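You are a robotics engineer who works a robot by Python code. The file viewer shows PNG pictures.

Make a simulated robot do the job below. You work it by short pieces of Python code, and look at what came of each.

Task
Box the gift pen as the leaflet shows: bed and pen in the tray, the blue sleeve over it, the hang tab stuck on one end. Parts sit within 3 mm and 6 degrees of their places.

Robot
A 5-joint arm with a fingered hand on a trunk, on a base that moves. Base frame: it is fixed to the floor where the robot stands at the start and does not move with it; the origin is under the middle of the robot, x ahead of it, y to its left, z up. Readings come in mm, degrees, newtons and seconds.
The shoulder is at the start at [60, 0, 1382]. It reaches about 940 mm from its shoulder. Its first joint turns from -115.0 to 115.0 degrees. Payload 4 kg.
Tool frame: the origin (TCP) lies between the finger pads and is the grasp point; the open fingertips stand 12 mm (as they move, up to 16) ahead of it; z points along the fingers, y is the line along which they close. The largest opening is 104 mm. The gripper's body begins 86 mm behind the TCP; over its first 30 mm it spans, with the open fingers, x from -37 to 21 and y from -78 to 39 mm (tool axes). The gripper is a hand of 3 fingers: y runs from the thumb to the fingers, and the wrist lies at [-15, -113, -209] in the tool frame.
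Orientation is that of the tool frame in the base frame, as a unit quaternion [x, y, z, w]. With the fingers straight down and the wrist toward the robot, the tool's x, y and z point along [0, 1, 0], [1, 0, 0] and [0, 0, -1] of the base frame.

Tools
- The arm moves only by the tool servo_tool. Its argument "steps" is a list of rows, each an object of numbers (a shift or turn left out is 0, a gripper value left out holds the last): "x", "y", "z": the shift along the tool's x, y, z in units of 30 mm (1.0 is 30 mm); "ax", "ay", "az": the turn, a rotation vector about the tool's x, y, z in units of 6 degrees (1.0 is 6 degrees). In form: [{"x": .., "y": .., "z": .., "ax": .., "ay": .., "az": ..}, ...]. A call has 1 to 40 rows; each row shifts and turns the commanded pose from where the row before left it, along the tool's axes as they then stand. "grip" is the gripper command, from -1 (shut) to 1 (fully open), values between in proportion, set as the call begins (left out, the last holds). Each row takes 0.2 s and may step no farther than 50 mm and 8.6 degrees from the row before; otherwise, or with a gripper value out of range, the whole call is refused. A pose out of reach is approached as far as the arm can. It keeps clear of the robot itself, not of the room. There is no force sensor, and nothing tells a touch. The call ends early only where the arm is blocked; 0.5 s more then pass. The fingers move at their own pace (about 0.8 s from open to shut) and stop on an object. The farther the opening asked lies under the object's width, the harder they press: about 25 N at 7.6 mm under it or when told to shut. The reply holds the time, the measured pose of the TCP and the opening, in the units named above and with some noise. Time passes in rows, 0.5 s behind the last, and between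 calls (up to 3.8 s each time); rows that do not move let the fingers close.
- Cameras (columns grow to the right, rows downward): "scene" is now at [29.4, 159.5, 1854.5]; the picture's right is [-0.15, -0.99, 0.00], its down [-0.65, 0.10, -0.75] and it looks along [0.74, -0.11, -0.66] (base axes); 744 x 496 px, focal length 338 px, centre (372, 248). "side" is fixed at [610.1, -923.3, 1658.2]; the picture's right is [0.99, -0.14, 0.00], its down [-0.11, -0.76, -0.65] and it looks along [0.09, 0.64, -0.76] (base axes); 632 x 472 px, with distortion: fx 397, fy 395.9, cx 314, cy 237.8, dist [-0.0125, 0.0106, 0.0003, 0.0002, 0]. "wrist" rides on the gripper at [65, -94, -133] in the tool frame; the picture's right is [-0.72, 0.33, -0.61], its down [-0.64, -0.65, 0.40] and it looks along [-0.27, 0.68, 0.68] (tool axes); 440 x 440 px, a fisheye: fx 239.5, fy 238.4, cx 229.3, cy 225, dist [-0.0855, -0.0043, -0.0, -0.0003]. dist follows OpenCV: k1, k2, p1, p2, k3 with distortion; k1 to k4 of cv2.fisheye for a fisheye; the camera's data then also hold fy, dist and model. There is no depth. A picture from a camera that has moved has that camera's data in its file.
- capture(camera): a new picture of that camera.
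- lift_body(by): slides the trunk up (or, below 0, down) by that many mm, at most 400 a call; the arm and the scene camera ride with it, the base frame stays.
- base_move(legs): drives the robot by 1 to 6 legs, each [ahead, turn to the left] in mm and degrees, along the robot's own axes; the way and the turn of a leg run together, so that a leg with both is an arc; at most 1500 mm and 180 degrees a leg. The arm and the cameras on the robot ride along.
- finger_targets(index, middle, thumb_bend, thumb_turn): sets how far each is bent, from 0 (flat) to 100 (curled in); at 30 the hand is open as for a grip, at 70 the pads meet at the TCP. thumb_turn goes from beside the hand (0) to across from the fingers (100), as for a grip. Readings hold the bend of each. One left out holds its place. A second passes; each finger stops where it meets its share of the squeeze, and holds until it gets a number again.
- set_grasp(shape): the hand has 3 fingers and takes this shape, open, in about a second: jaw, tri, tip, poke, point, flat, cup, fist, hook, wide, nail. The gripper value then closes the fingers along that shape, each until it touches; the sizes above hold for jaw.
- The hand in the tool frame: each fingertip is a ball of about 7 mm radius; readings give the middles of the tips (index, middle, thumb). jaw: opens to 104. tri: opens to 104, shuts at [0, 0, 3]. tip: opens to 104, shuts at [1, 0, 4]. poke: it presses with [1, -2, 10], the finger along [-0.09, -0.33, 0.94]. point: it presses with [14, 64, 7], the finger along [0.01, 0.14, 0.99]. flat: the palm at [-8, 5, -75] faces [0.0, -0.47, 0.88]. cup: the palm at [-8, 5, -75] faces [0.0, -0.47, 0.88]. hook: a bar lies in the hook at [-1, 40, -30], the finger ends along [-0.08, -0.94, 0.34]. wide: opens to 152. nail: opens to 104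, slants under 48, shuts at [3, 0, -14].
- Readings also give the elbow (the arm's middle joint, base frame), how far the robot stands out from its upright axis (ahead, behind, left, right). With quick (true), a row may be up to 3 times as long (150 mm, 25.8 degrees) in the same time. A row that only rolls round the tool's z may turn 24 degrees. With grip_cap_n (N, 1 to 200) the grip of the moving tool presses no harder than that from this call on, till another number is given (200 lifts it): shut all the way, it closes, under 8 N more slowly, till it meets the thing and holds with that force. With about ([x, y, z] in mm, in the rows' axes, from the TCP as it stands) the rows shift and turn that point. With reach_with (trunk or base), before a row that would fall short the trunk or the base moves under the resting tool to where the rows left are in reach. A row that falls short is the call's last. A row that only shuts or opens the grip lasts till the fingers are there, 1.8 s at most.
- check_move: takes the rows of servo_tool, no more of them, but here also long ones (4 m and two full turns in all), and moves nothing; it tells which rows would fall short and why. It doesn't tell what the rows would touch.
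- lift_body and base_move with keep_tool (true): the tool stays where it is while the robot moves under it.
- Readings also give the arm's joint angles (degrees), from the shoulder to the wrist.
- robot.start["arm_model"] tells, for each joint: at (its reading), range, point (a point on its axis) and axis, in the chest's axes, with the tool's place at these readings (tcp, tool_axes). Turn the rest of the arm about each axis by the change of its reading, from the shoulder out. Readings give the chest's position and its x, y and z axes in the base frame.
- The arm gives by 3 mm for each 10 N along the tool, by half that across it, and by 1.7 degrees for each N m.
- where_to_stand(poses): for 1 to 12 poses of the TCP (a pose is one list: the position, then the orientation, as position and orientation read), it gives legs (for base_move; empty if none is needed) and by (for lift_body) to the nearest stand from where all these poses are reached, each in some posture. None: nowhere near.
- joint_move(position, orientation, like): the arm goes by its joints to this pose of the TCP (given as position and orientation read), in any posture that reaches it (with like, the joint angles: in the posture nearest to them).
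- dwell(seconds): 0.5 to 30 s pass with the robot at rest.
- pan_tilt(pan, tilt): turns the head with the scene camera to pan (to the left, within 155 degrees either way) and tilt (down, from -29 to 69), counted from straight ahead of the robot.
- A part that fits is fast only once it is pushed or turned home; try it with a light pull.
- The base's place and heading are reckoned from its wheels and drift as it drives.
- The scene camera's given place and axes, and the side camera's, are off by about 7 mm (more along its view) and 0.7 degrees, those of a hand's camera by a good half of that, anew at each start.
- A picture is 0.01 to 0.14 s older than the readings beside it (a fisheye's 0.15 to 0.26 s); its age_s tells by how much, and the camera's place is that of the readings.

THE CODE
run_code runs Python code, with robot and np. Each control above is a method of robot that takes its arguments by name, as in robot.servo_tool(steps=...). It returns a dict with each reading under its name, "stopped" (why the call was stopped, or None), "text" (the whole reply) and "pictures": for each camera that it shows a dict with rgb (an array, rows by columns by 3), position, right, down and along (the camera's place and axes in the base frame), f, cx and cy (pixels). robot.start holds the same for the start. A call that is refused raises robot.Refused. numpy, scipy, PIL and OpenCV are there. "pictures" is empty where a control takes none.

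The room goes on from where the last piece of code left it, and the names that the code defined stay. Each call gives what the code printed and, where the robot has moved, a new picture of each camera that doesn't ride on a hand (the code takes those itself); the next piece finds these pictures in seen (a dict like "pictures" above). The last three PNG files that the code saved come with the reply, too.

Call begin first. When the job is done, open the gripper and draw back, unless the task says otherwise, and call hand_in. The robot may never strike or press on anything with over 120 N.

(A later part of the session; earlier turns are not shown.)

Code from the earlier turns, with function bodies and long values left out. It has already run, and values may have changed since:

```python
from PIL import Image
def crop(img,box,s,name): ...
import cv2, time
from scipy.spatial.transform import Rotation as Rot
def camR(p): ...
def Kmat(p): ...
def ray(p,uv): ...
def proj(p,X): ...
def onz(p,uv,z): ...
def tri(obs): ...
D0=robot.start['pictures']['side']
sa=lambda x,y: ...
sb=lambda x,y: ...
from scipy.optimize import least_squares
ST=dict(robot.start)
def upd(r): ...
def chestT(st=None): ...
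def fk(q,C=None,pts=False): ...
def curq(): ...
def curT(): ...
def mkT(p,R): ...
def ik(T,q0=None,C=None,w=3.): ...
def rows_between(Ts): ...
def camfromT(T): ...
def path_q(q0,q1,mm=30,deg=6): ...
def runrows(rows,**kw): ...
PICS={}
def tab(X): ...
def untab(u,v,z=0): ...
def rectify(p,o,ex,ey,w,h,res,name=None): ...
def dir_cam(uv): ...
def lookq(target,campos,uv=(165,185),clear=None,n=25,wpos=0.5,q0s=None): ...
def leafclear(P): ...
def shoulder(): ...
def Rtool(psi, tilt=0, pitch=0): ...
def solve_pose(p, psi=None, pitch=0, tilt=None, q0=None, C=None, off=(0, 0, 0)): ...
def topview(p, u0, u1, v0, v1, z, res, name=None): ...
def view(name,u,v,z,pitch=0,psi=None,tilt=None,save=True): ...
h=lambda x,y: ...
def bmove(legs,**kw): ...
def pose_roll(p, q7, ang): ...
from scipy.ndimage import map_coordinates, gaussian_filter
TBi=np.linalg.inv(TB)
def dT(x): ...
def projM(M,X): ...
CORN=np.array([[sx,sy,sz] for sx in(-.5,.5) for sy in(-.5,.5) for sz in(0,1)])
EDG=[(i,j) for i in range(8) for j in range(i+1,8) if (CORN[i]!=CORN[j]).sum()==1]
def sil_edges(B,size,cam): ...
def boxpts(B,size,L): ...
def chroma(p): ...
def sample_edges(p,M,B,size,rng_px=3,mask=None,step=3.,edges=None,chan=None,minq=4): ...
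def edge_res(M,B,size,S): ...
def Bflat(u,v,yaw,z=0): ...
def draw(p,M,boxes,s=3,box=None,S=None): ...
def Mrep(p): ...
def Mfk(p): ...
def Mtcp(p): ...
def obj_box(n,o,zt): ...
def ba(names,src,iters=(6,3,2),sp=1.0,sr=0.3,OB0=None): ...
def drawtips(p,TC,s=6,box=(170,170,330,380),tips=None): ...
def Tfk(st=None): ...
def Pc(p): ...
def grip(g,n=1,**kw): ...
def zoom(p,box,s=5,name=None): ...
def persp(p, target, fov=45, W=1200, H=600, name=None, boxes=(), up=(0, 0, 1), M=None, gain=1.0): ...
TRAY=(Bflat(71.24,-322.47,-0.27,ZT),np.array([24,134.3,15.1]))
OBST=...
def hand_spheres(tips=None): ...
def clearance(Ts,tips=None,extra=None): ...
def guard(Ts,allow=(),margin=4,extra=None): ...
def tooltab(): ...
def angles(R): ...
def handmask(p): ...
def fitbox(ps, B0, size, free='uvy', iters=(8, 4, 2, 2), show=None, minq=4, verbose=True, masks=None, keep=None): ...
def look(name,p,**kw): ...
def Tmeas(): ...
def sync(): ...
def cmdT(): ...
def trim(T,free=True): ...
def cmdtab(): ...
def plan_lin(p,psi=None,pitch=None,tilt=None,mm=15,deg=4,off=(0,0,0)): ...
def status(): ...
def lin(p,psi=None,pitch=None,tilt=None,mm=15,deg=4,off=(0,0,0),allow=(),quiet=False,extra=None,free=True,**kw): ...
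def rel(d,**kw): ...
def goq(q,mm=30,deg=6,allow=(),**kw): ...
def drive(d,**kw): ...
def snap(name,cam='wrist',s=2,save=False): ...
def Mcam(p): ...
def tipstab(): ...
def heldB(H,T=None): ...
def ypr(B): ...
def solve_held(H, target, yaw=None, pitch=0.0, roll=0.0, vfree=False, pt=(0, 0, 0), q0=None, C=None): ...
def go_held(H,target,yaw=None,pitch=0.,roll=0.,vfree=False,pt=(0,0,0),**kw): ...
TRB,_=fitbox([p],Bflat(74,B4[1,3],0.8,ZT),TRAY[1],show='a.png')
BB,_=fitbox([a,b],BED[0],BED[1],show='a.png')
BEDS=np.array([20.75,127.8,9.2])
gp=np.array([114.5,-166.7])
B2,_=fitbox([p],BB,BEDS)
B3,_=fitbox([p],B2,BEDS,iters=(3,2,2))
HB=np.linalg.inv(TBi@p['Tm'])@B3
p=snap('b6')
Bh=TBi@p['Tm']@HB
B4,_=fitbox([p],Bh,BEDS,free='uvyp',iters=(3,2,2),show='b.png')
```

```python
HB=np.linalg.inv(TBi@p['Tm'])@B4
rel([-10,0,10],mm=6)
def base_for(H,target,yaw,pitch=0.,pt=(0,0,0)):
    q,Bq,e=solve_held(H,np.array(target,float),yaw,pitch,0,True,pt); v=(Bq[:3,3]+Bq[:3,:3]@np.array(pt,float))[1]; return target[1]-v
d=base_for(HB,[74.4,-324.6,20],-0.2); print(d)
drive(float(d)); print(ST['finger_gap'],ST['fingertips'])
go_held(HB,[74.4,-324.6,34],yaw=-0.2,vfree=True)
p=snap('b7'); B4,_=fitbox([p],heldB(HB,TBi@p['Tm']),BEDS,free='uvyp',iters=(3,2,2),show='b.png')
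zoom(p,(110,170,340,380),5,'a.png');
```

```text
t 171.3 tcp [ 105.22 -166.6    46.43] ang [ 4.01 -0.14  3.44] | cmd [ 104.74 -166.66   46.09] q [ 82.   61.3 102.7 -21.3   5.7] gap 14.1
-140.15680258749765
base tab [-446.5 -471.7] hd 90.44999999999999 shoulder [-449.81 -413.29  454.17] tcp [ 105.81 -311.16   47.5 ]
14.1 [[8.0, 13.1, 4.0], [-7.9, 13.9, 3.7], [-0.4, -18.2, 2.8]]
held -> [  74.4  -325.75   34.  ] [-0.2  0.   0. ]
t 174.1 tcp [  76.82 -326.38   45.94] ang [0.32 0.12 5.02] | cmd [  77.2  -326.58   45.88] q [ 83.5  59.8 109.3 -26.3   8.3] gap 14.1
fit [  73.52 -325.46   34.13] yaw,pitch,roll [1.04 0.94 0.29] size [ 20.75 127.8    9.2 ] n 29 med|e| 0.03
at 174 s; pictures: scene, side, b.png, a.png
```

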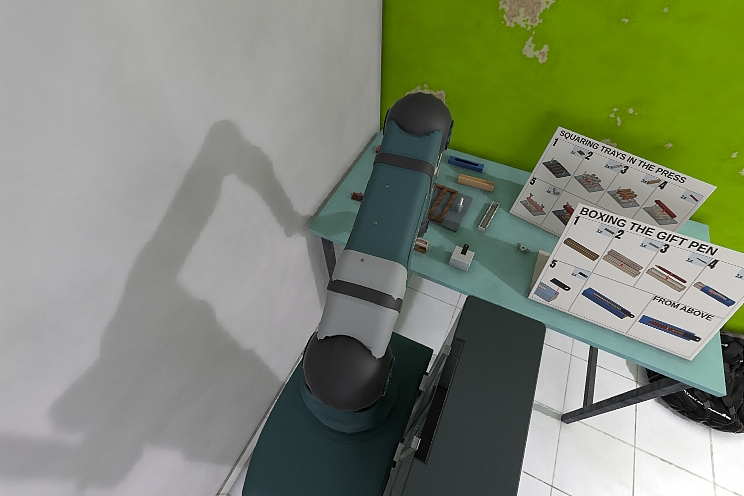

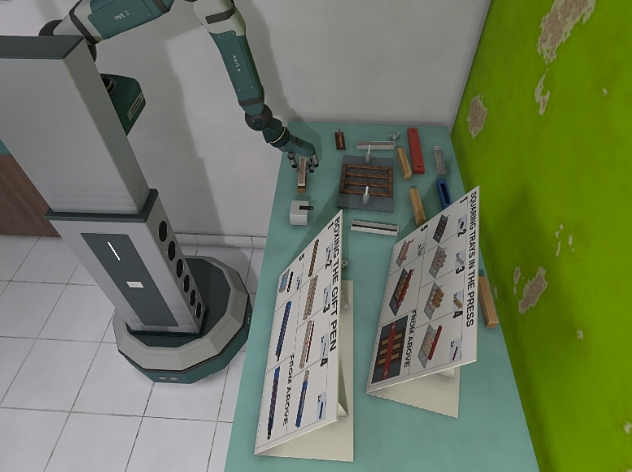

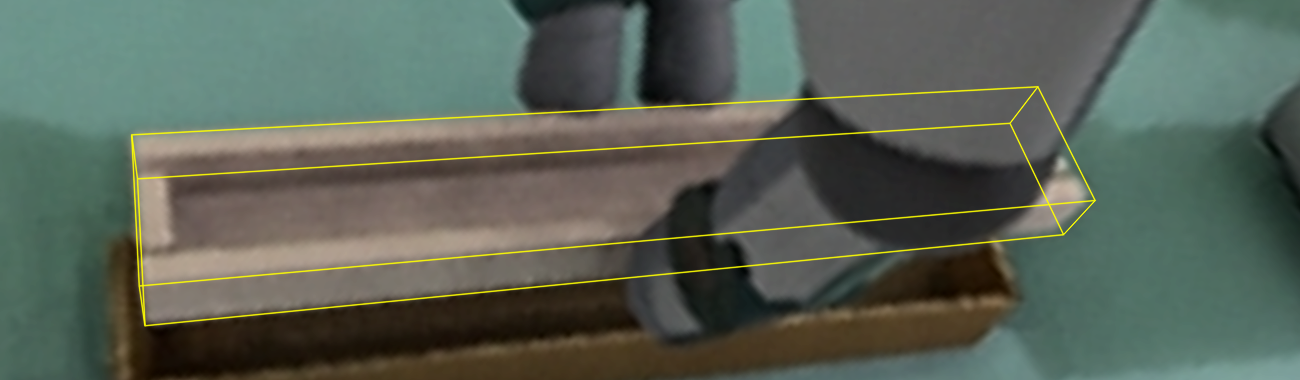

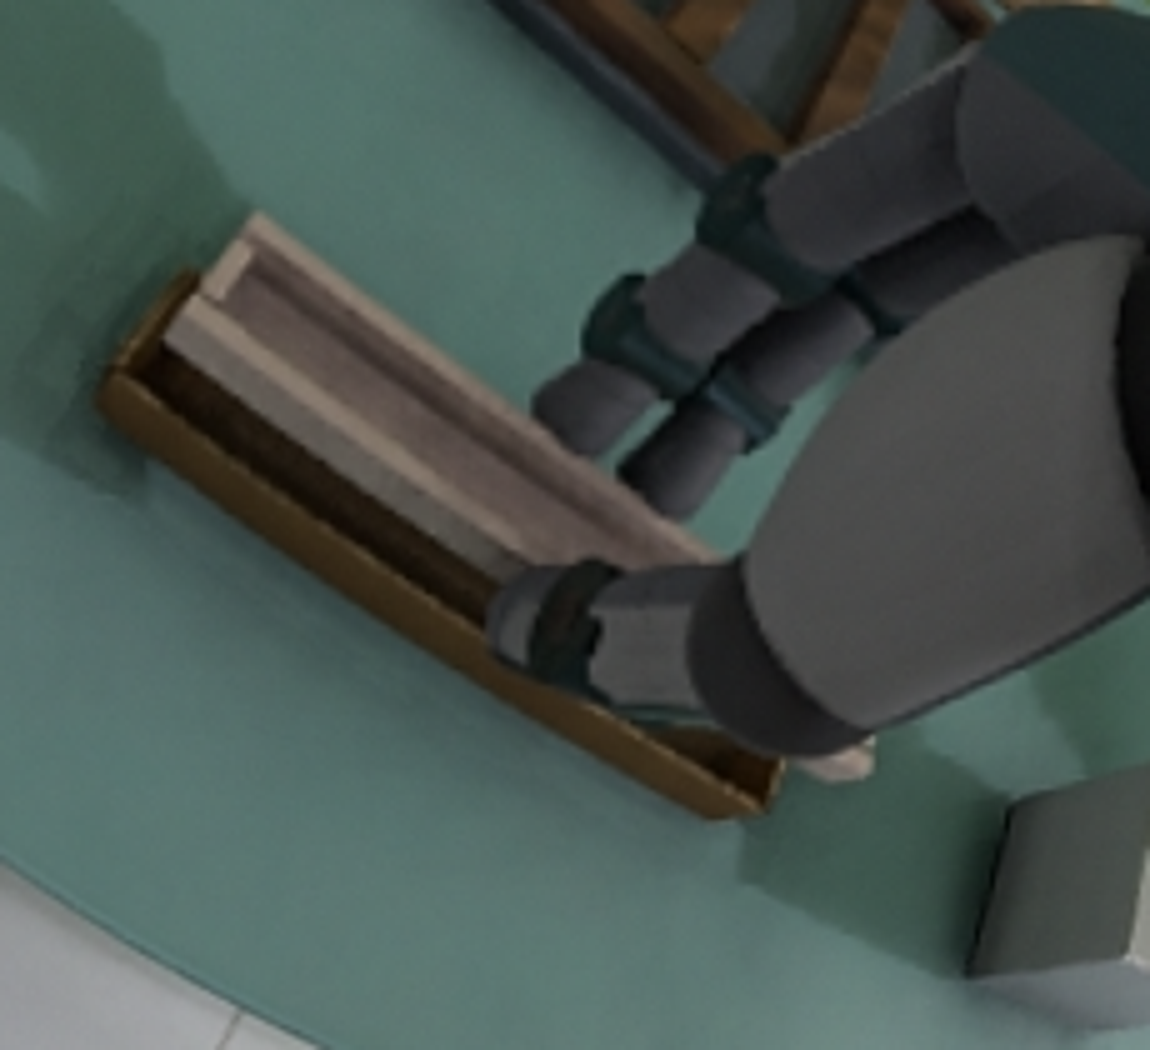

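```python
def avgcap(cam,n=4):
    ps=[robot.capture(camera=cam)['pictures'][cam] for i in range(n)]; p=dict(ps[0]); p['rgbf']=np.mean([q['rgb'] for q in ps],0); p['rgb']=np.round(p['rgbf']).astype(np.uint8)
    p['T']=curT(); p['st']=dict(ST); p['Tm']=Tmeas(); p['diff']=np.std([q['rgb'].astype(float) for q in ps],0).mean(); return p
s=avgcap('side'); print(s['diff']); zoom(s,(275,145,335,205),18,'a.png')
w=avgcap('wrist'); print(w['diff'])
persp(w,(74,-325,25),60,1500,750,'b.png',up=(1,0,1),gain=1.5);
```

```text
0.5874253074463417
3.281553030895573
at 174 s; pictures: a.png, b.png
```

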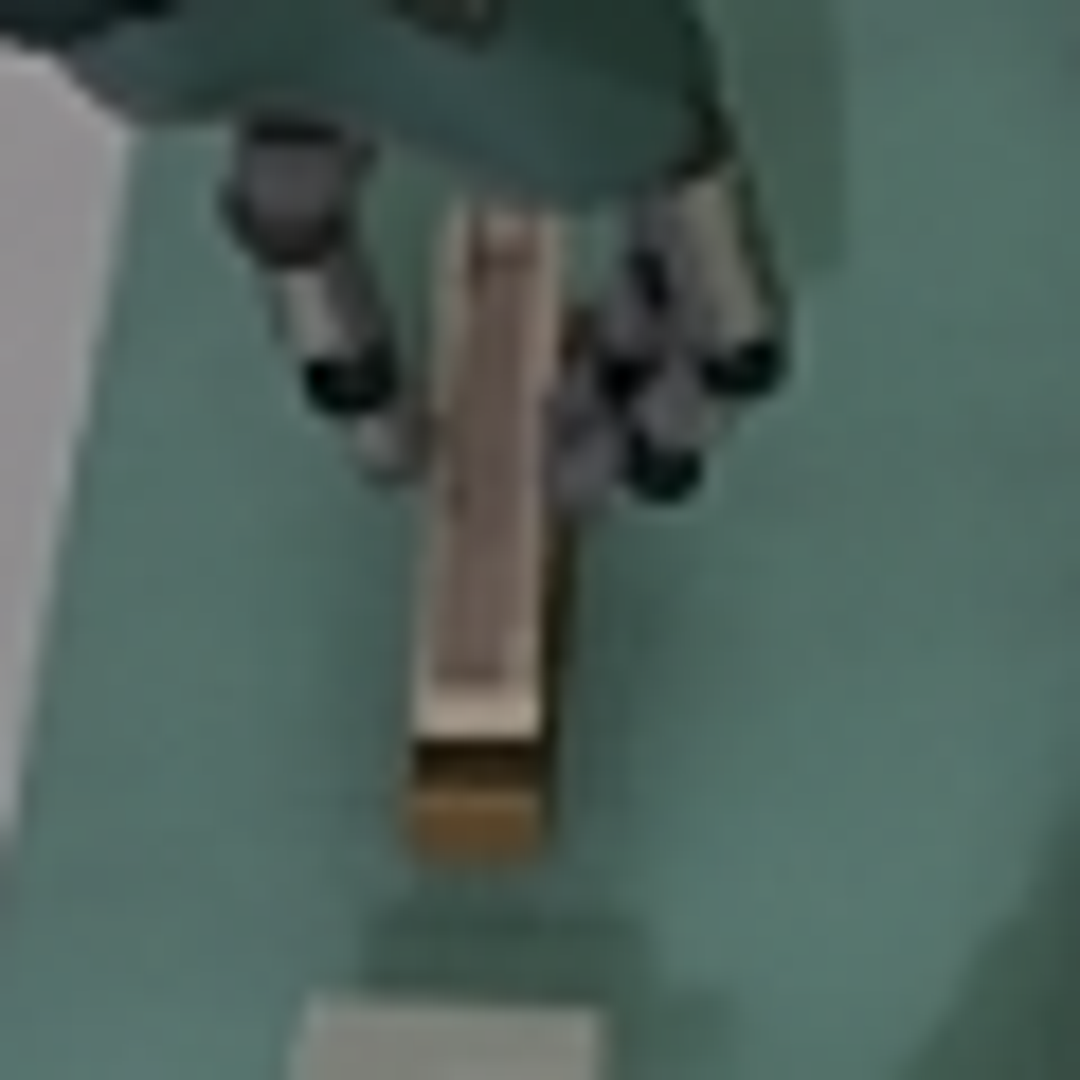

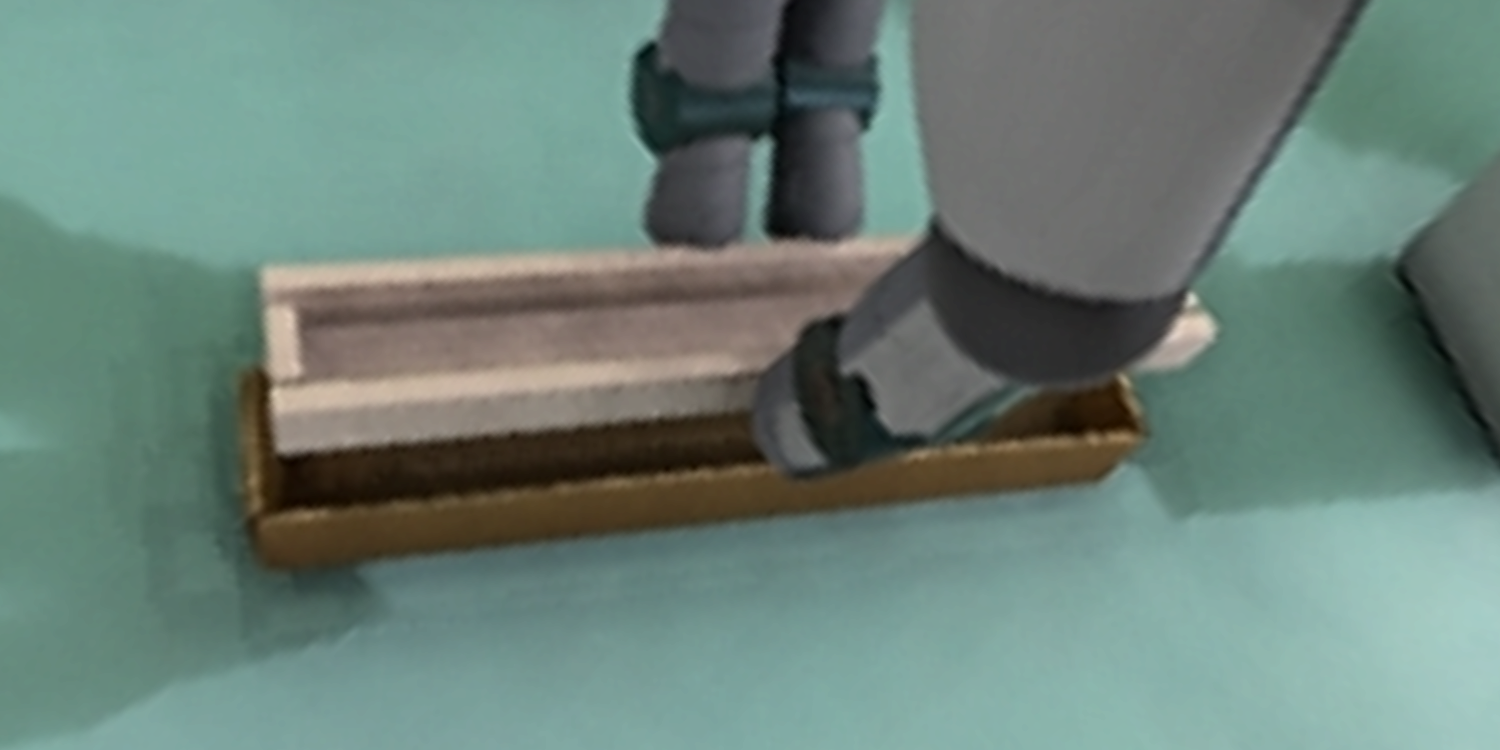

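```python
def projS(M,X):
    c=(X-M[:3,3])@M[:3,:3]; n=c[:,:2]/c[:,2:]; k=D0['dist']; r2=(n**2).sum(1,keepdims=True); x,y=n[:,:1],n[:,1:]
    d=n*(1+k[0]*r2+k[1]*r2**2)+np.c_[2*k[2]*x*y+k[3]*(r2+2*x*x),k[2]*(r2+2*y*y)+2*k[3]*x*y]
    return d*[397,395.9]+[314,237.8]
MS0=TBi@mkT(D0['position'],camR(D0))
def chans(p,kind):
    a=p.get('rgbf',p['rgb']).astype(float)
    if kind=='c': return np.stack([a[...,1]-a[...,0],(a[...,2]-a[...,1])*0.7],-1)
    if kind=='l': return a.mean(2,keepdims=True)
    if kind=='r': return a[...,:1]
    if kind=='b': return (a[...,2]-a[...,1])[...,None]
    return a/1.7
def samp(p,M,pf,B,segs,rg=2.,step=2.,mask=None,minq=4):
    # segs: (P0,P1,kind[,inside point, sign]) in the thing's own frame; sign>0: brighter toward the inside point
    out=[]; cache={}
    for si,sg in enumerate(segs):
        P0,P1,kind=np.array(sg[0],float),np.array(sg[1],float),sg[2]
        ch=cache.setdefault(kind,chans(p,kind)); ln=np.linalg.norm(P1-P0); n=max(1,int(ln/step)); L=P0+((np.arange(n)+.5)/n)[:,None]*(P1-P0)
        W=lambda L:L@B[:3,:3].T+B[:3,3]
        uv=pf(M,W(L)); t=pf(M,W(L+0.2*(P1-P0)/ln))-uv; t/=np.linalg.norm(t,axis=1,keepdims=True); nr=np.c_[-t[:,1],t[:,0]]
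        if len(sg)>3:
            sgn=np.sign(((pf(M,W(L+np.array(sg[3],float)))-uv)*nr).sum(1))*sg[4]
        offs=np.arange(-rg-1.5,rg+1.51,0.25)
        for k in range(n):
            if not(5<uv[k,0]<ch.shape[1]-6 and 5<uv[k,1]<ch.shape[0]-6): continue
            if mask is not None and mask[int(uv[k,1]+.5),int(uv[k,0]+.5)]: continue
            pts=uv[k]+offs[:,None,None]*nr[k]+np.array([-.7,0,.7])[None,:,None]*t[k]
            pr=np.stack([map_coordinates(ch[...,c],[pts[...,1],pts[...,0]],order=1).mean(1) for c in range(ch.shape[2])],-1)
            g=(pr[4:]-pr[:-4])[:,0]*sgn[k] if len(sg)>3 else np.linalg.norm(pr[4:]-pr[:-4],axis=1); o=offs[2:-2]
            m=4+np.argmax(g[4:-4])
            if g[m]<minq or m in(4,len(g)-5): continue
            w=np.maximum(g[m-4:m+5]-0.4*g[m],0); d=(w*o[m-4:m+5]).sum()/w.sum()
            out.append(np.r_[L[k],uv[k]+d*nr[k],nr[k],si])
    return np.array(out).reshape(-1,8)
def modB(B0,free,x):
    d=dict(zip(free,x)); g=lambda k:d.get(k,0.); B=B0.copy(); B[:3,3]+=[g('u'),g('v'),g('z')]
    B[:3,:3]=Rot.from_euler('z',g('y'),degrees=True).as_matrix()@B0[:3,:3]@Rot.from_euler('xy',[g('p'),g('r')],degrees=True).as_matrix(); return B
def sres(M,pf,B,S): return ((pf(M,S[:,:3]@B[:3,:3].T+B[:3,3])-S[:,3:5])*S[:,5:7]).sum(1)
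def fit2(views,B0,free,iters=(3,2,1.5),prior=None,verbose=True):
    # views: (p,M,pf,segs,mask,sigma)
    x=np.zeros(len(free)); prior=np.array([(prior or {}).get(k,20.) for k in free])
    for rg in iters:
        B=modB(B0,free,x); SS=[samp(p,M,pf,B,sg,rg,2. if pf is projM else 3.5,mk) for p,M,pf,sg,mk,_ in views]
        def f(x):
            B=modB(B0,free,x); e=np.concatenate([sres(v[1],v[2],B,S)/v[5]/(1 if rg<3 else 3) for v,S in zip(views,SS) if len(S)])
            return np.r_[np.sign(e)*np.sqrt(np.log1p(e*e)),x/prior]
        x=least_squares(f,x).x
    B=modB(B0,free,x)
    if verbose:
        print('fit',B[:3,3],'ypr',ypr(B))
        for v,S in zip(views,SS):
            if len(S):
                e=sres(v[1],v[2],B,S); print('    ',[(int(i),int((S[:,7]==i).sum()),round(float(np.median(e[S[:,7]==i])),2)) for i in np.unique(S[:,7])])
    return B
def silsegs(B,size,M,kind='c',cut=1.5):
    out=[]
    for i,j in sil_edges(B,np.array(size),M[:3,3]):
        a,b=CORN[i]*size,CORN[j]*size; d=(b-a)/np.linalg.norm(b-a); out.append((a+cut*d,b-cut*d,kind))
    return out
def drawS(s,M,boxes,box,sc=14,pf=None):
    pf=pf or projS; im=zoom(s,box,sc).copy()
    for B,size in boxes:
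        c=(pf(M,boxpts(B,np.array(size,float),CORN))-box[:2]+.5)*sc-.5
        for i,j in EDG: cv2.line(im,tuple((c[i]*16).astype(int)),tuple((c[j]*16).astype(int)),(255,255,0),1,cv2.LINE_AA,4)
    return im
def both(name):
    upd(robot.dwell(seconds=0.5)); w=avgcap('wrist',3); s=avgcap('side',2); PICS[name]=w; PICS[name+'s']=s; return w,s
T=cmdtab(); a=angles(T[:3,:3]); lin(T[:3,3]+[55,8,0],tilt=a[2],pitch=a[1])
w,s=both('b8'); TRS=TRAY[1]
TRB,_=fitbox([w],TRB,TRS,iters=(4,2,2))
Bs=fit2([(s,MS0,projS,silsegs(TRB,TRS,MS0),None,.15)],TRB,'uvy',iters=(6,3,1.5))
Image.fromarray(drawS(s,MS0,[(Bs,TRS)],(280,140,350,200),16)).save('a.png')
persp(w,(100,-325,25),65,1500,850,'b.png',up=(1,0,1),gain=1.4,boxes=[(TRB,TRS),(heldB(HB,TBi@w['Tm']),BEDS)]);
```

```text
t 175.4 tcp [ 133.64 -317.57   46.17] ang [0.45 0.09 5.09] | cmd [ 132.68 -318.25   45.98] q [ 83.3  63.2  97.4 -17.8   8.4] gap 14.1
fit [  76.12 -323.57    0.8 ] yaw,pitch,roll [-0.07  0.    0.  ] size [ 24.  134.3  15.1] n 160 med|e| 0.22
fit [  81.14 -326.86    0.8 ] ypr [-0.01  0.    0.  ]
     [(0, 3, -0.31), (1, 6, 0.02), (2, 37, 0.01), (3, 6, -0.02), (4, 37, -0.03), (5, 3, 0.2)]
at 176 s; pictures: scene, side, a.png, b.png
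```

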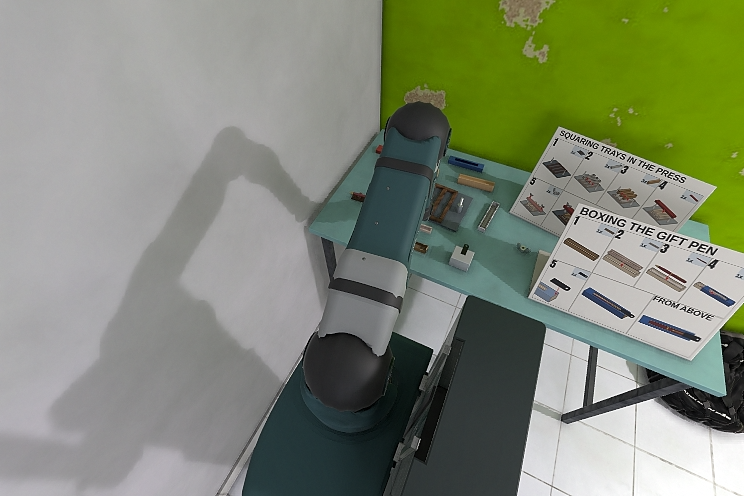

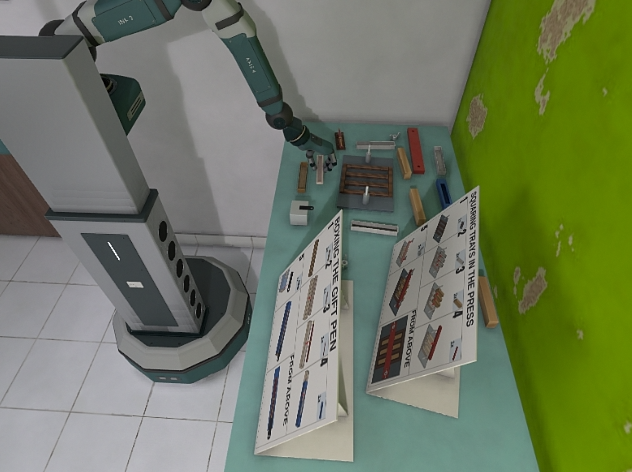

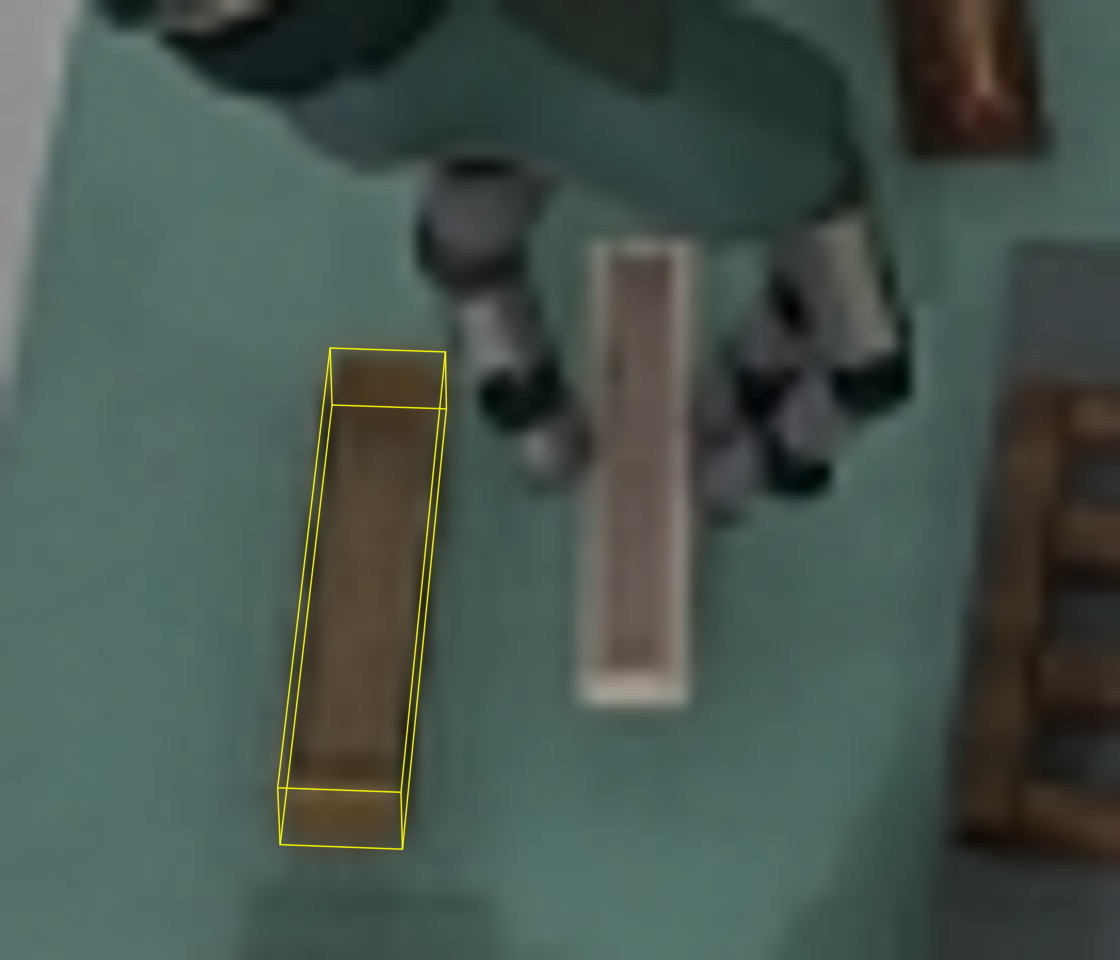

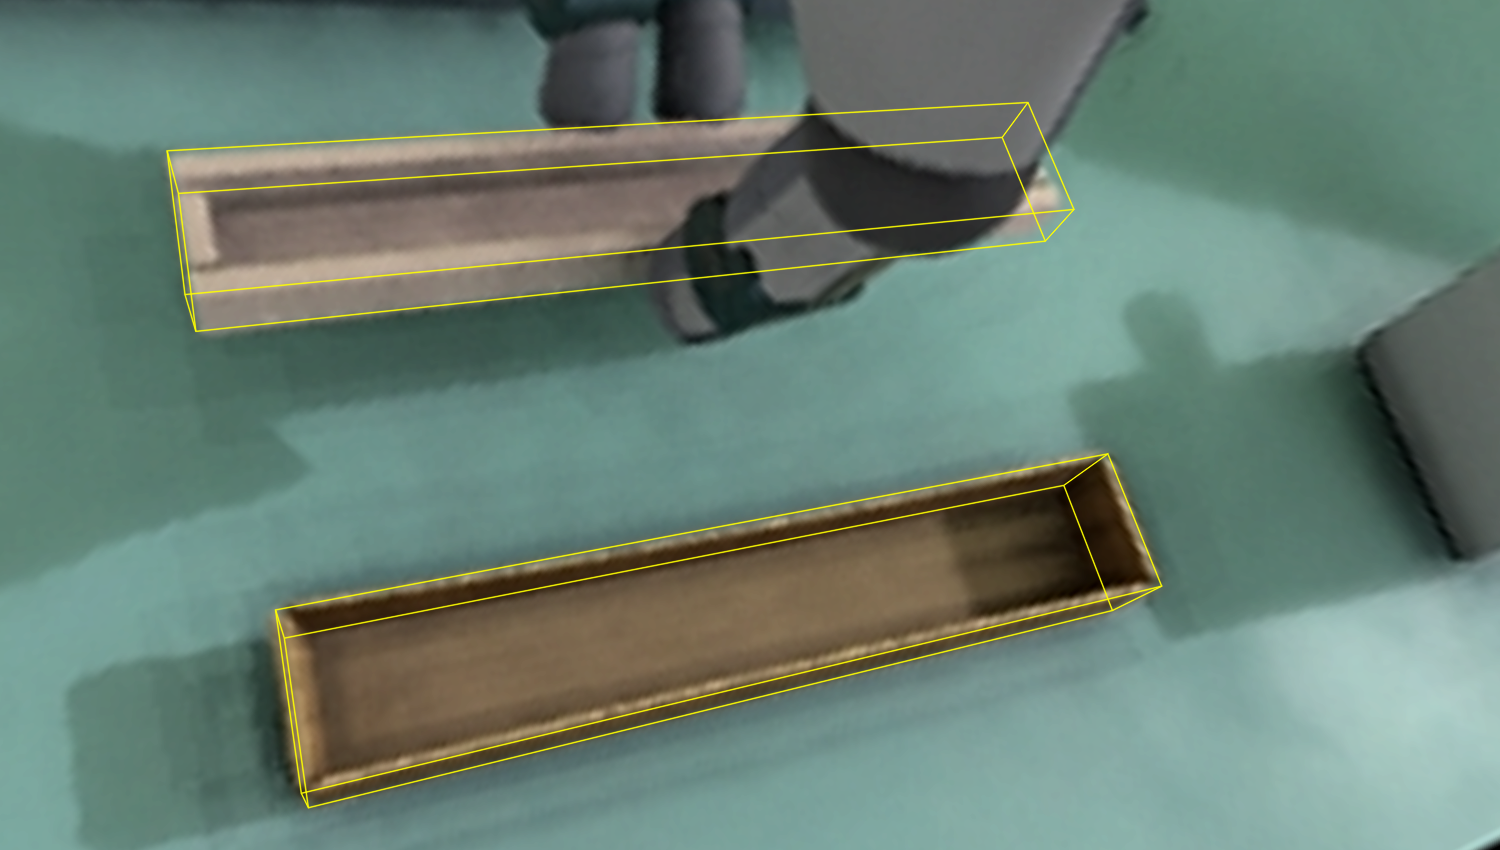

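```python
MS=TRB@np.linalg.inv(Bs)@MS0
W_,L_,H_=BEDS; w2,l2=W_/2,L_/2
bedsegs=[((w2,l2-2,H_),(w2,18,H_),'c'),((w2,-17,H_),(w2,-24,H_),'c'),((-w2,l2-2,0),(-w2,8,0),'c'),((-w2+1,l2,H_),(w2-1,l2,H_),'c'),((-w2,-l2+1,0),(-w2,-l2+6,0),'c'),((-w2,-l2,1.5),(-w2,-l2,H_-1.5),'c'),((-w2+1,-l2,H_),(-w2+5,-l2,H_),'c')]
def bed_side(B,M):
    sg=[]
    for a,b,k in silsegs(B,BEDS,M):
        if abs(a[1]-b[1])>50: sg+=[(np.r_[a[0],-l2+2,a[2]],np.r_[a[0],-25,a[2]],'c'),(np.r_[a[0],30,a[2]],np.r_[a[0],l2-2,a[2]],'c')]
        elif abs(a[0]-b[0])>10: sg.append((a,b,k))
    return sg
B0=heldB(HB,TBi@w['Tm'])
for fr in ['uvzyp','uvzypr']:
    Bb=fit2([(w,Mcam(w),projM,bedsegs,None,.2),(s,MS,projS,bed_side(B0,MS),None,.2)],B0,fr,iters=(3,3,2,1.5))
    print((tipstab()-Bb[:3,3])@Bb[:3,:3])
Image.fromarray(drawS(s,MS,[(TRB,TRS),(Bb,BEDS)],(280,140,350,200),16)).save('a.png')
persp(w,(100,-325,25),65,1500,850,'b.png',up=(1,0,1),gain=1.4,boxes=[(TRB,TRS),(Bb,BEDS)]);
```

```text
fit [ 131.5  -316.54   33.78] ypr [1.72 1.59 0.13]
     [(0, 21, -0.03), (1, 3, 0.01), (2, 26, 0.04), (3, 9, 0.0), (4, 2, -0.16), (5, 3, -0.03), (6, 2, 0.07)]
     [(0, 5, -0.31), (1, 10, -0.05), (2, 9, 0.26), (3, 5, -0.36), (4, 10, 0.13), (5, 9, 0.31)]
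[[ 15.58   7.21   9.46]
 [ 16.03  -8.69   8.78]
 [-15.9   -0.55  10.03]]
fit [ 130.93 -316.47   34.31] ypr [2.21 2.42 3.47]
     [(0, 21, -0.02), (1, 3, 0.22), (2, 26, 0.03), (3, 9, 0.0), (4, 2, -0.12), (5, 3, -0.24), (6, 2, 0.29)]
     [(0, 5, -0.25), (1, 10, 0.08), (2, 9, 0.08), (3, 5, -0.67), (4, 10, -0.02), (5, 9, 0.04)]
[[ 15.66   7.11   9.75]
 [ 16.    -8.81   9.33]
 [-15.87  -0.38   8.59]]
at 176 s; pictures: a.png, b.png
```

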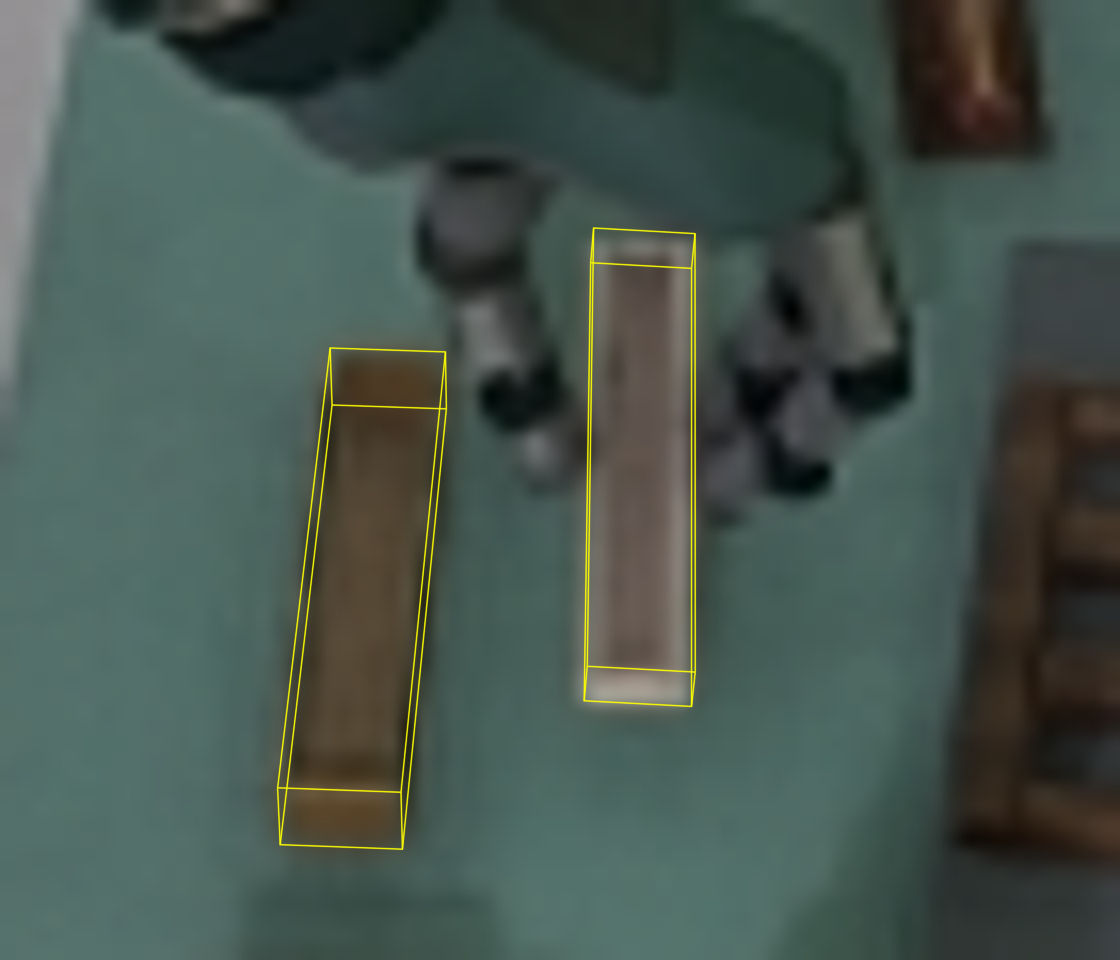

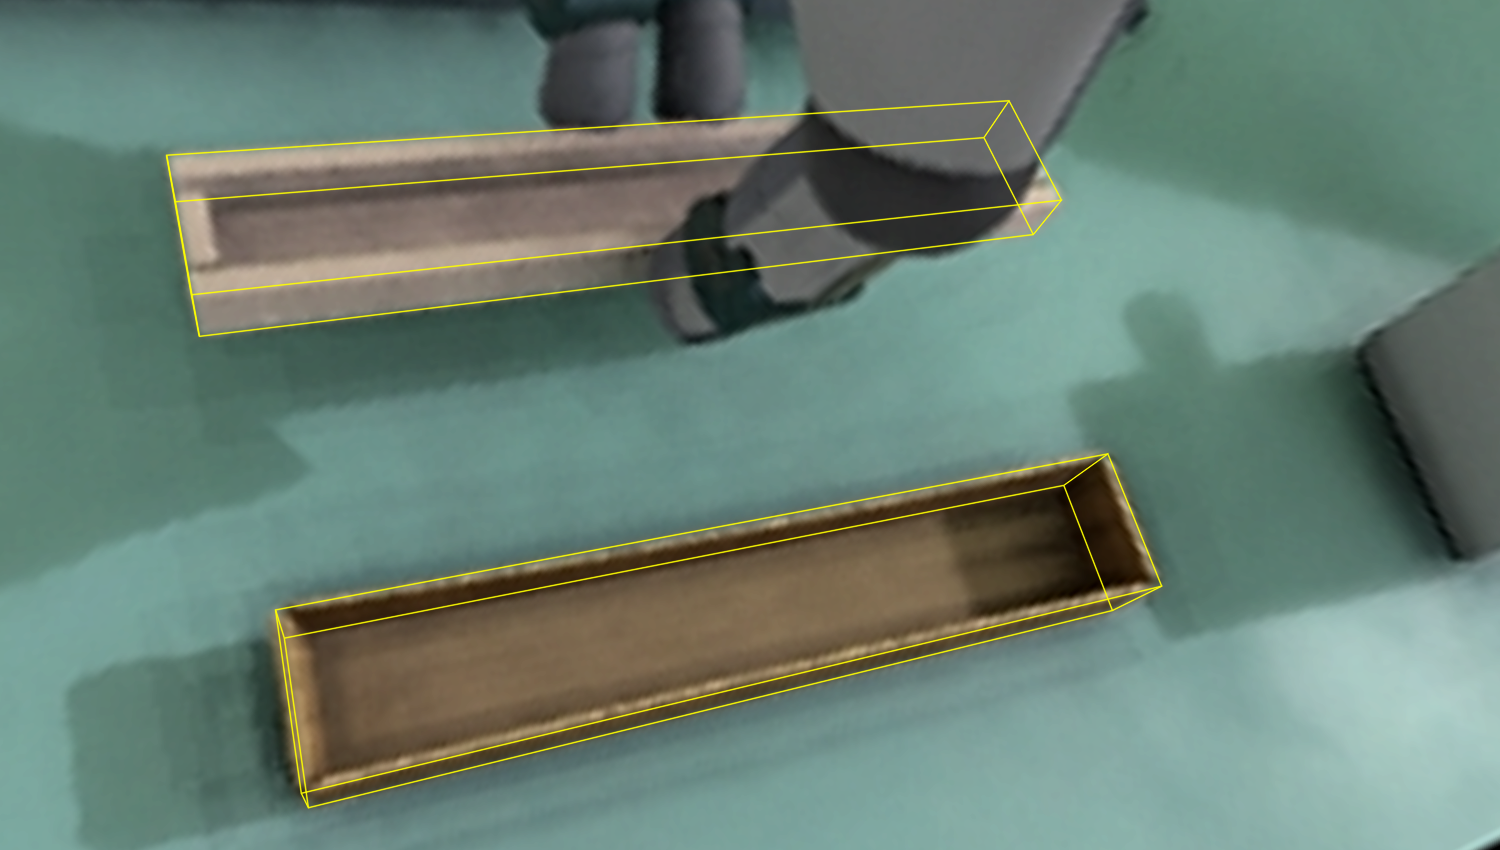

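```python
Bb=mkT(np.array([131.3,-316.5,33.9]),Rot.from_euler('ZXY',[1.9,1.85,0.6],degrees=True).as_matrix())
HB=np.linalg.inv(TBi@w['Tm'])@Bb
d=base_for(HB,[76.1,-323.6,20],-0.05); print(d)
drive(float(d))
go_held(HB,[130,-323.6,34],yaw=-0.05,pitch=None)
def relocate(name,B0,size,sidefit=True,sm=None):
    global MS
    w,s=both(name); B,_=fitbox([w],B0,size,iters=(5,2,2))
    if sidefit:
        Bs=fit2([(s,MS,projS,silsegs(B0,size,MS),sm,.15)],B0,'uvy',iters=(4,2,1.5)); MS=B@np.linalg.inv(Bs)@MS
    return w,s,B
w,s,TRB=relocate('b9',TRB,TRS)
B0=heldB(HB,TBi@w['Tm']); print(B0[:3,3],ypr(B0))
Bb=fit2([(w,Mcam(w),projM,bedsegs,None,.2),(s,MS,projS,bed_side(B0,MS),None,.2)],B0,'uvzyp',iters=(3,2,1.5))
print(base_for(HB,[TRB[0,3],TRB[1,3],20],ypr(TRB)[0]))
```

```text
43.39237120663222
base tab [-449.04 -428.04] hd 90.35 shoulder [-449.39 -370.07  453.95] tcp [ 133.36 -276.16   46.8 ]
held -> [ 130.  -323.6   34. ] [-0.05 -0.15 -0.  ]
t 179.1 tcp [ 132.06 -325.21   47.25] ang [-1.69 -0.8   3.26] | cmd [ 132.22 -324.75   47.03] q [ 87.9  62.5  99.3 -19.7   5.3] gap 15.2
fit [  74.96 -323.92    0.8 ] yaw,pitch,roll [-0.11  0.    0.  ] size [ 24.  134.3  15.1] n 160 med|e| 0.2
fit [  76.06 -323.56    0.8 ] ypr [0.04 0.   0.  ]
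     [(0, 3, -0.32), (1, 6, 0.01), (2, 37, 0.01), (3, 6, -0.01), (4, 37, -0.03), (5, 3, 0.13)]
[ 129.64 -324.62   34.39] [-0.25 -0.01 -0.12]
fit [ 129.8  -324.34   34.77] ypr [ 0.47  1.46 -0.12]
     [(0, 21, -0.02), (1, 3, -0.02), (2, 26, 0.04), (3, 9, 0.0), (4, 2, -0.03), (5, 3, 0.13), (6, 2, 0.13)]
     [(0, 5, -0.09), (1, 10, 0.15), (2, 9, 0.21), (3, 5, -0.81), (4, 10, -0.11), (5, 9, 0.31)]
0.8860158400325986
at 180 s; pictures: scene, side
```

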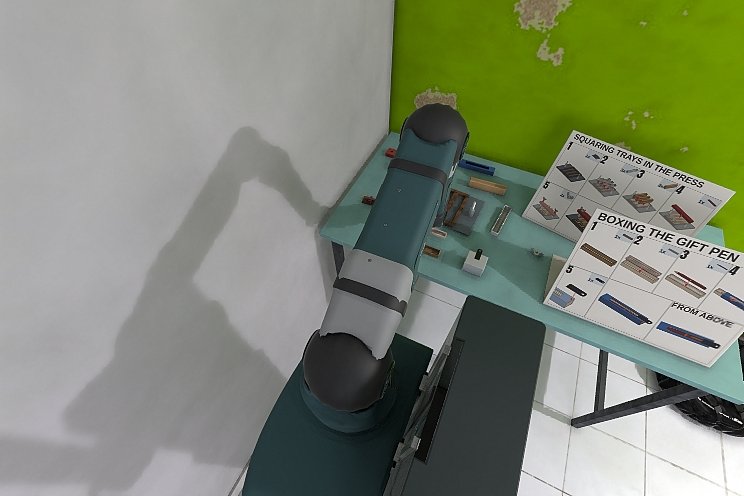

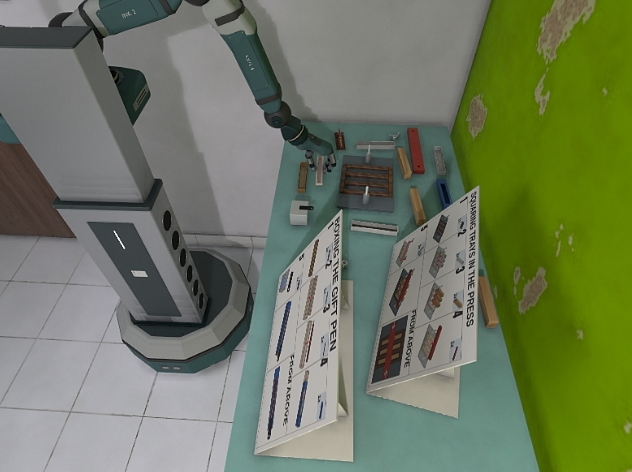

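```python
def bed_side(B,M,kind='r'):
    sg=[]
    for sx in(-1,1):
        for y0,y1 in[(-l2+4,-25),(28,l2-4)]: sg.append(((sx*w2,y0,H_),(sx*w2,y1,H_),kind,(-sx,0,0),1))
    sg.append(((-w2+3,-l2,0),(w2-3,-l2,0),kind,(0,1,0),1))
    return sg
for nm in ['b8','b9']:
    ww,ss=PICS[nm],PICS[nm+'s']; B0=heldB(HB,TBi@ww['Tm']); print(nm,B0[:3,3],ypr(B0))
    B1=fit2([(ss,MS,projS,bed_side(B0,MS),None,.2)],B0,'uvy',iters=(2,1.5))
    B2=fit2([(ww,Mcam(ww),projM,bedsegs,None,.2)],B1,'uvp',iters=(3,2,1.5))
    B2=fit2([(ww,Mcam(ww),projM,bedsegs,None,.2)],B1,'zvp',iters=(3,2,1.5))
    B2=fit2([(ww,Mcam(ww),projM,bedsegs,None,.2)],B1,'uvzyp',iters=(3,2,1.5))
Image.fromarray(drawS(s,MS,[(TRB,TRS),(B1,BEDS)],(280,140,350,200),16)).save('a.png')
Image.fromarray(np.concatenate([zoom(PICS['b5'],(130,190,310,350),4),zoom(PICS['b8'],(130,190,310,350),4),zoom(PICS['b9'],(130,190,310,350),4)],1)).save('b.png')
```

```text
b8 [ 131.3 -316.5   33.9] [1.9  1.85 0.6 ]
fit [ 129.22 -317.79   33.9 ] ypr [1.39 1.85 0.6 ]
     [(0, 9, 0.15), (1, 8, 0.12), (2, 9, -0.14), (3, 9, -0.11), (4, 4, -0.0)]
fit [ 131.48 -316.59   33.9 ] ypr [1.4  0.94 0.6 ]
     [(0, 21, -0.01), (1, 3, -0.06), (2, 26, 0.01), (3, 9, -0.03), (4, 2, -0.12), (5, 3, 0.24), (6, 2, 0.71)]
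fit [ 129.22 -316.83   36.89] ypr [1.4  1.09 0.6 ]
     [(0, 21, -0.04), (1, 3, -0.09), (2, 26, 0.75), (3, 9, 0.0), (4, 1, -0.94)]
fit [ 131.74 -316.54   33.42] ypr [1.56 1.26 0.6 ]
     [(0, 21, 0.01), (1, 3, -0.0), (2, 26, -0.0), (3, 9, -0.01), (4, 2, -0.11), (5, 3, -0.25), (6, 2, 0.14)]
b9 [ 129.64 -324.62   34.39] [-0.25 -0.01 -0.12]
fit [ 129.01 -325.5    34.39] ypr [ 0.39 -0.01 -0.12]
     [(0, 9, -0.01), (1, 9, 0.18), (2, 9, 0.04), (3, 9, -0.2), (4, 4, -0.0)]
fit [ 130.06 -324.36   34.39] ypr [ 0.4   1.31 -0.12]
     [(0, 21, -0.01), (1, 3, -0.01), (2, 26, 0.01), (3, 9, 0.0), (4, 2, -0.01), (5, 3, -0.06), (6, 2, -0.08)]
fit [ 129.01 -324.37   35.99] ypr [ 0.4   1.23 -0.12]
     [(0, 21, -0.1), (1, 3, -0.28), (2, 26, 0.22), (3, 9, -0.01), (4, 2, -0.32), (5, 3, 0.74), (6, 1, 1.17)]
fit [ 130.06 -324.39   34.37] ypr [ 0.24  1.09 -0.12]
     [(0, 21, 0.0), (1, 3, -0.01), (2, 26, -0.0), (3, 9, -0.0), (4, 2, -0.03), (5, 3, -0.01), (6, 2, 0.14)]
at 180 s; pictures: a.png
```

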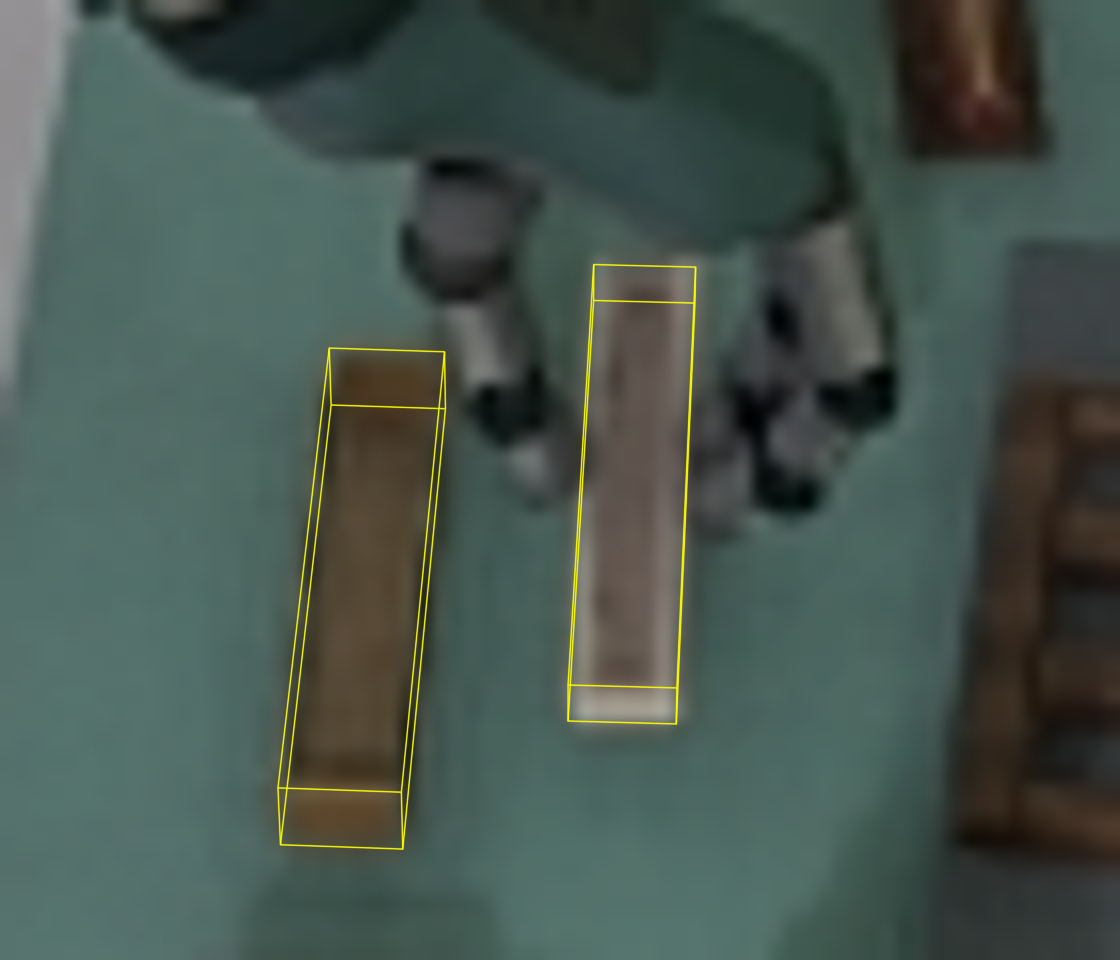

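```python
A=[np.concatenate([zoom(PICS[n],(135,200,195,260),7),zoom(PICS[n],(200,230,260,290),7),zoom(PICS[n],(250,290,310,350),7)],1) for n in ['b6','b8','b9']]
Image.fromarray(np.concatenate(A,0)).save('a.png')
for n in ['b5','b6','b7','b8','b9']:
    ww=PICS[n]; B2=fit2([(ww,Mcam(ww),projM,bedsegs,None,.2)],heldB(HB,TBi@ww['Tm']),'uvzyp',iters=(3,3,2,1.5),verbose=False)
    Hh=np.linalg.inv(TBi@ww['Tm'])@B2; D=np.linalg.inv(HB)@Hh; print(n,D[:3,3],ypr(D),ww['st']['t'])
```

```text
b5 [ 0.36 -0.23  0.2 ] [ 0.2  -0.32  0.  ] 168.5
b6 [-0.03  0.25 -0.01] [-0.95 -0.33 -0.  ] 170.2
b7 [-0.52  0.03  0.77] [0.43 0.52 0.01] 174.1
b8 [ 0.47 -0.07 -0.52] [-0.32 -0.56 -0.01] 175.9
b9 [ 0.43  0.25 -0.04] [ 0.53  1.19 -0.  ] 179.6
at 180 s; pictures: a.png
```

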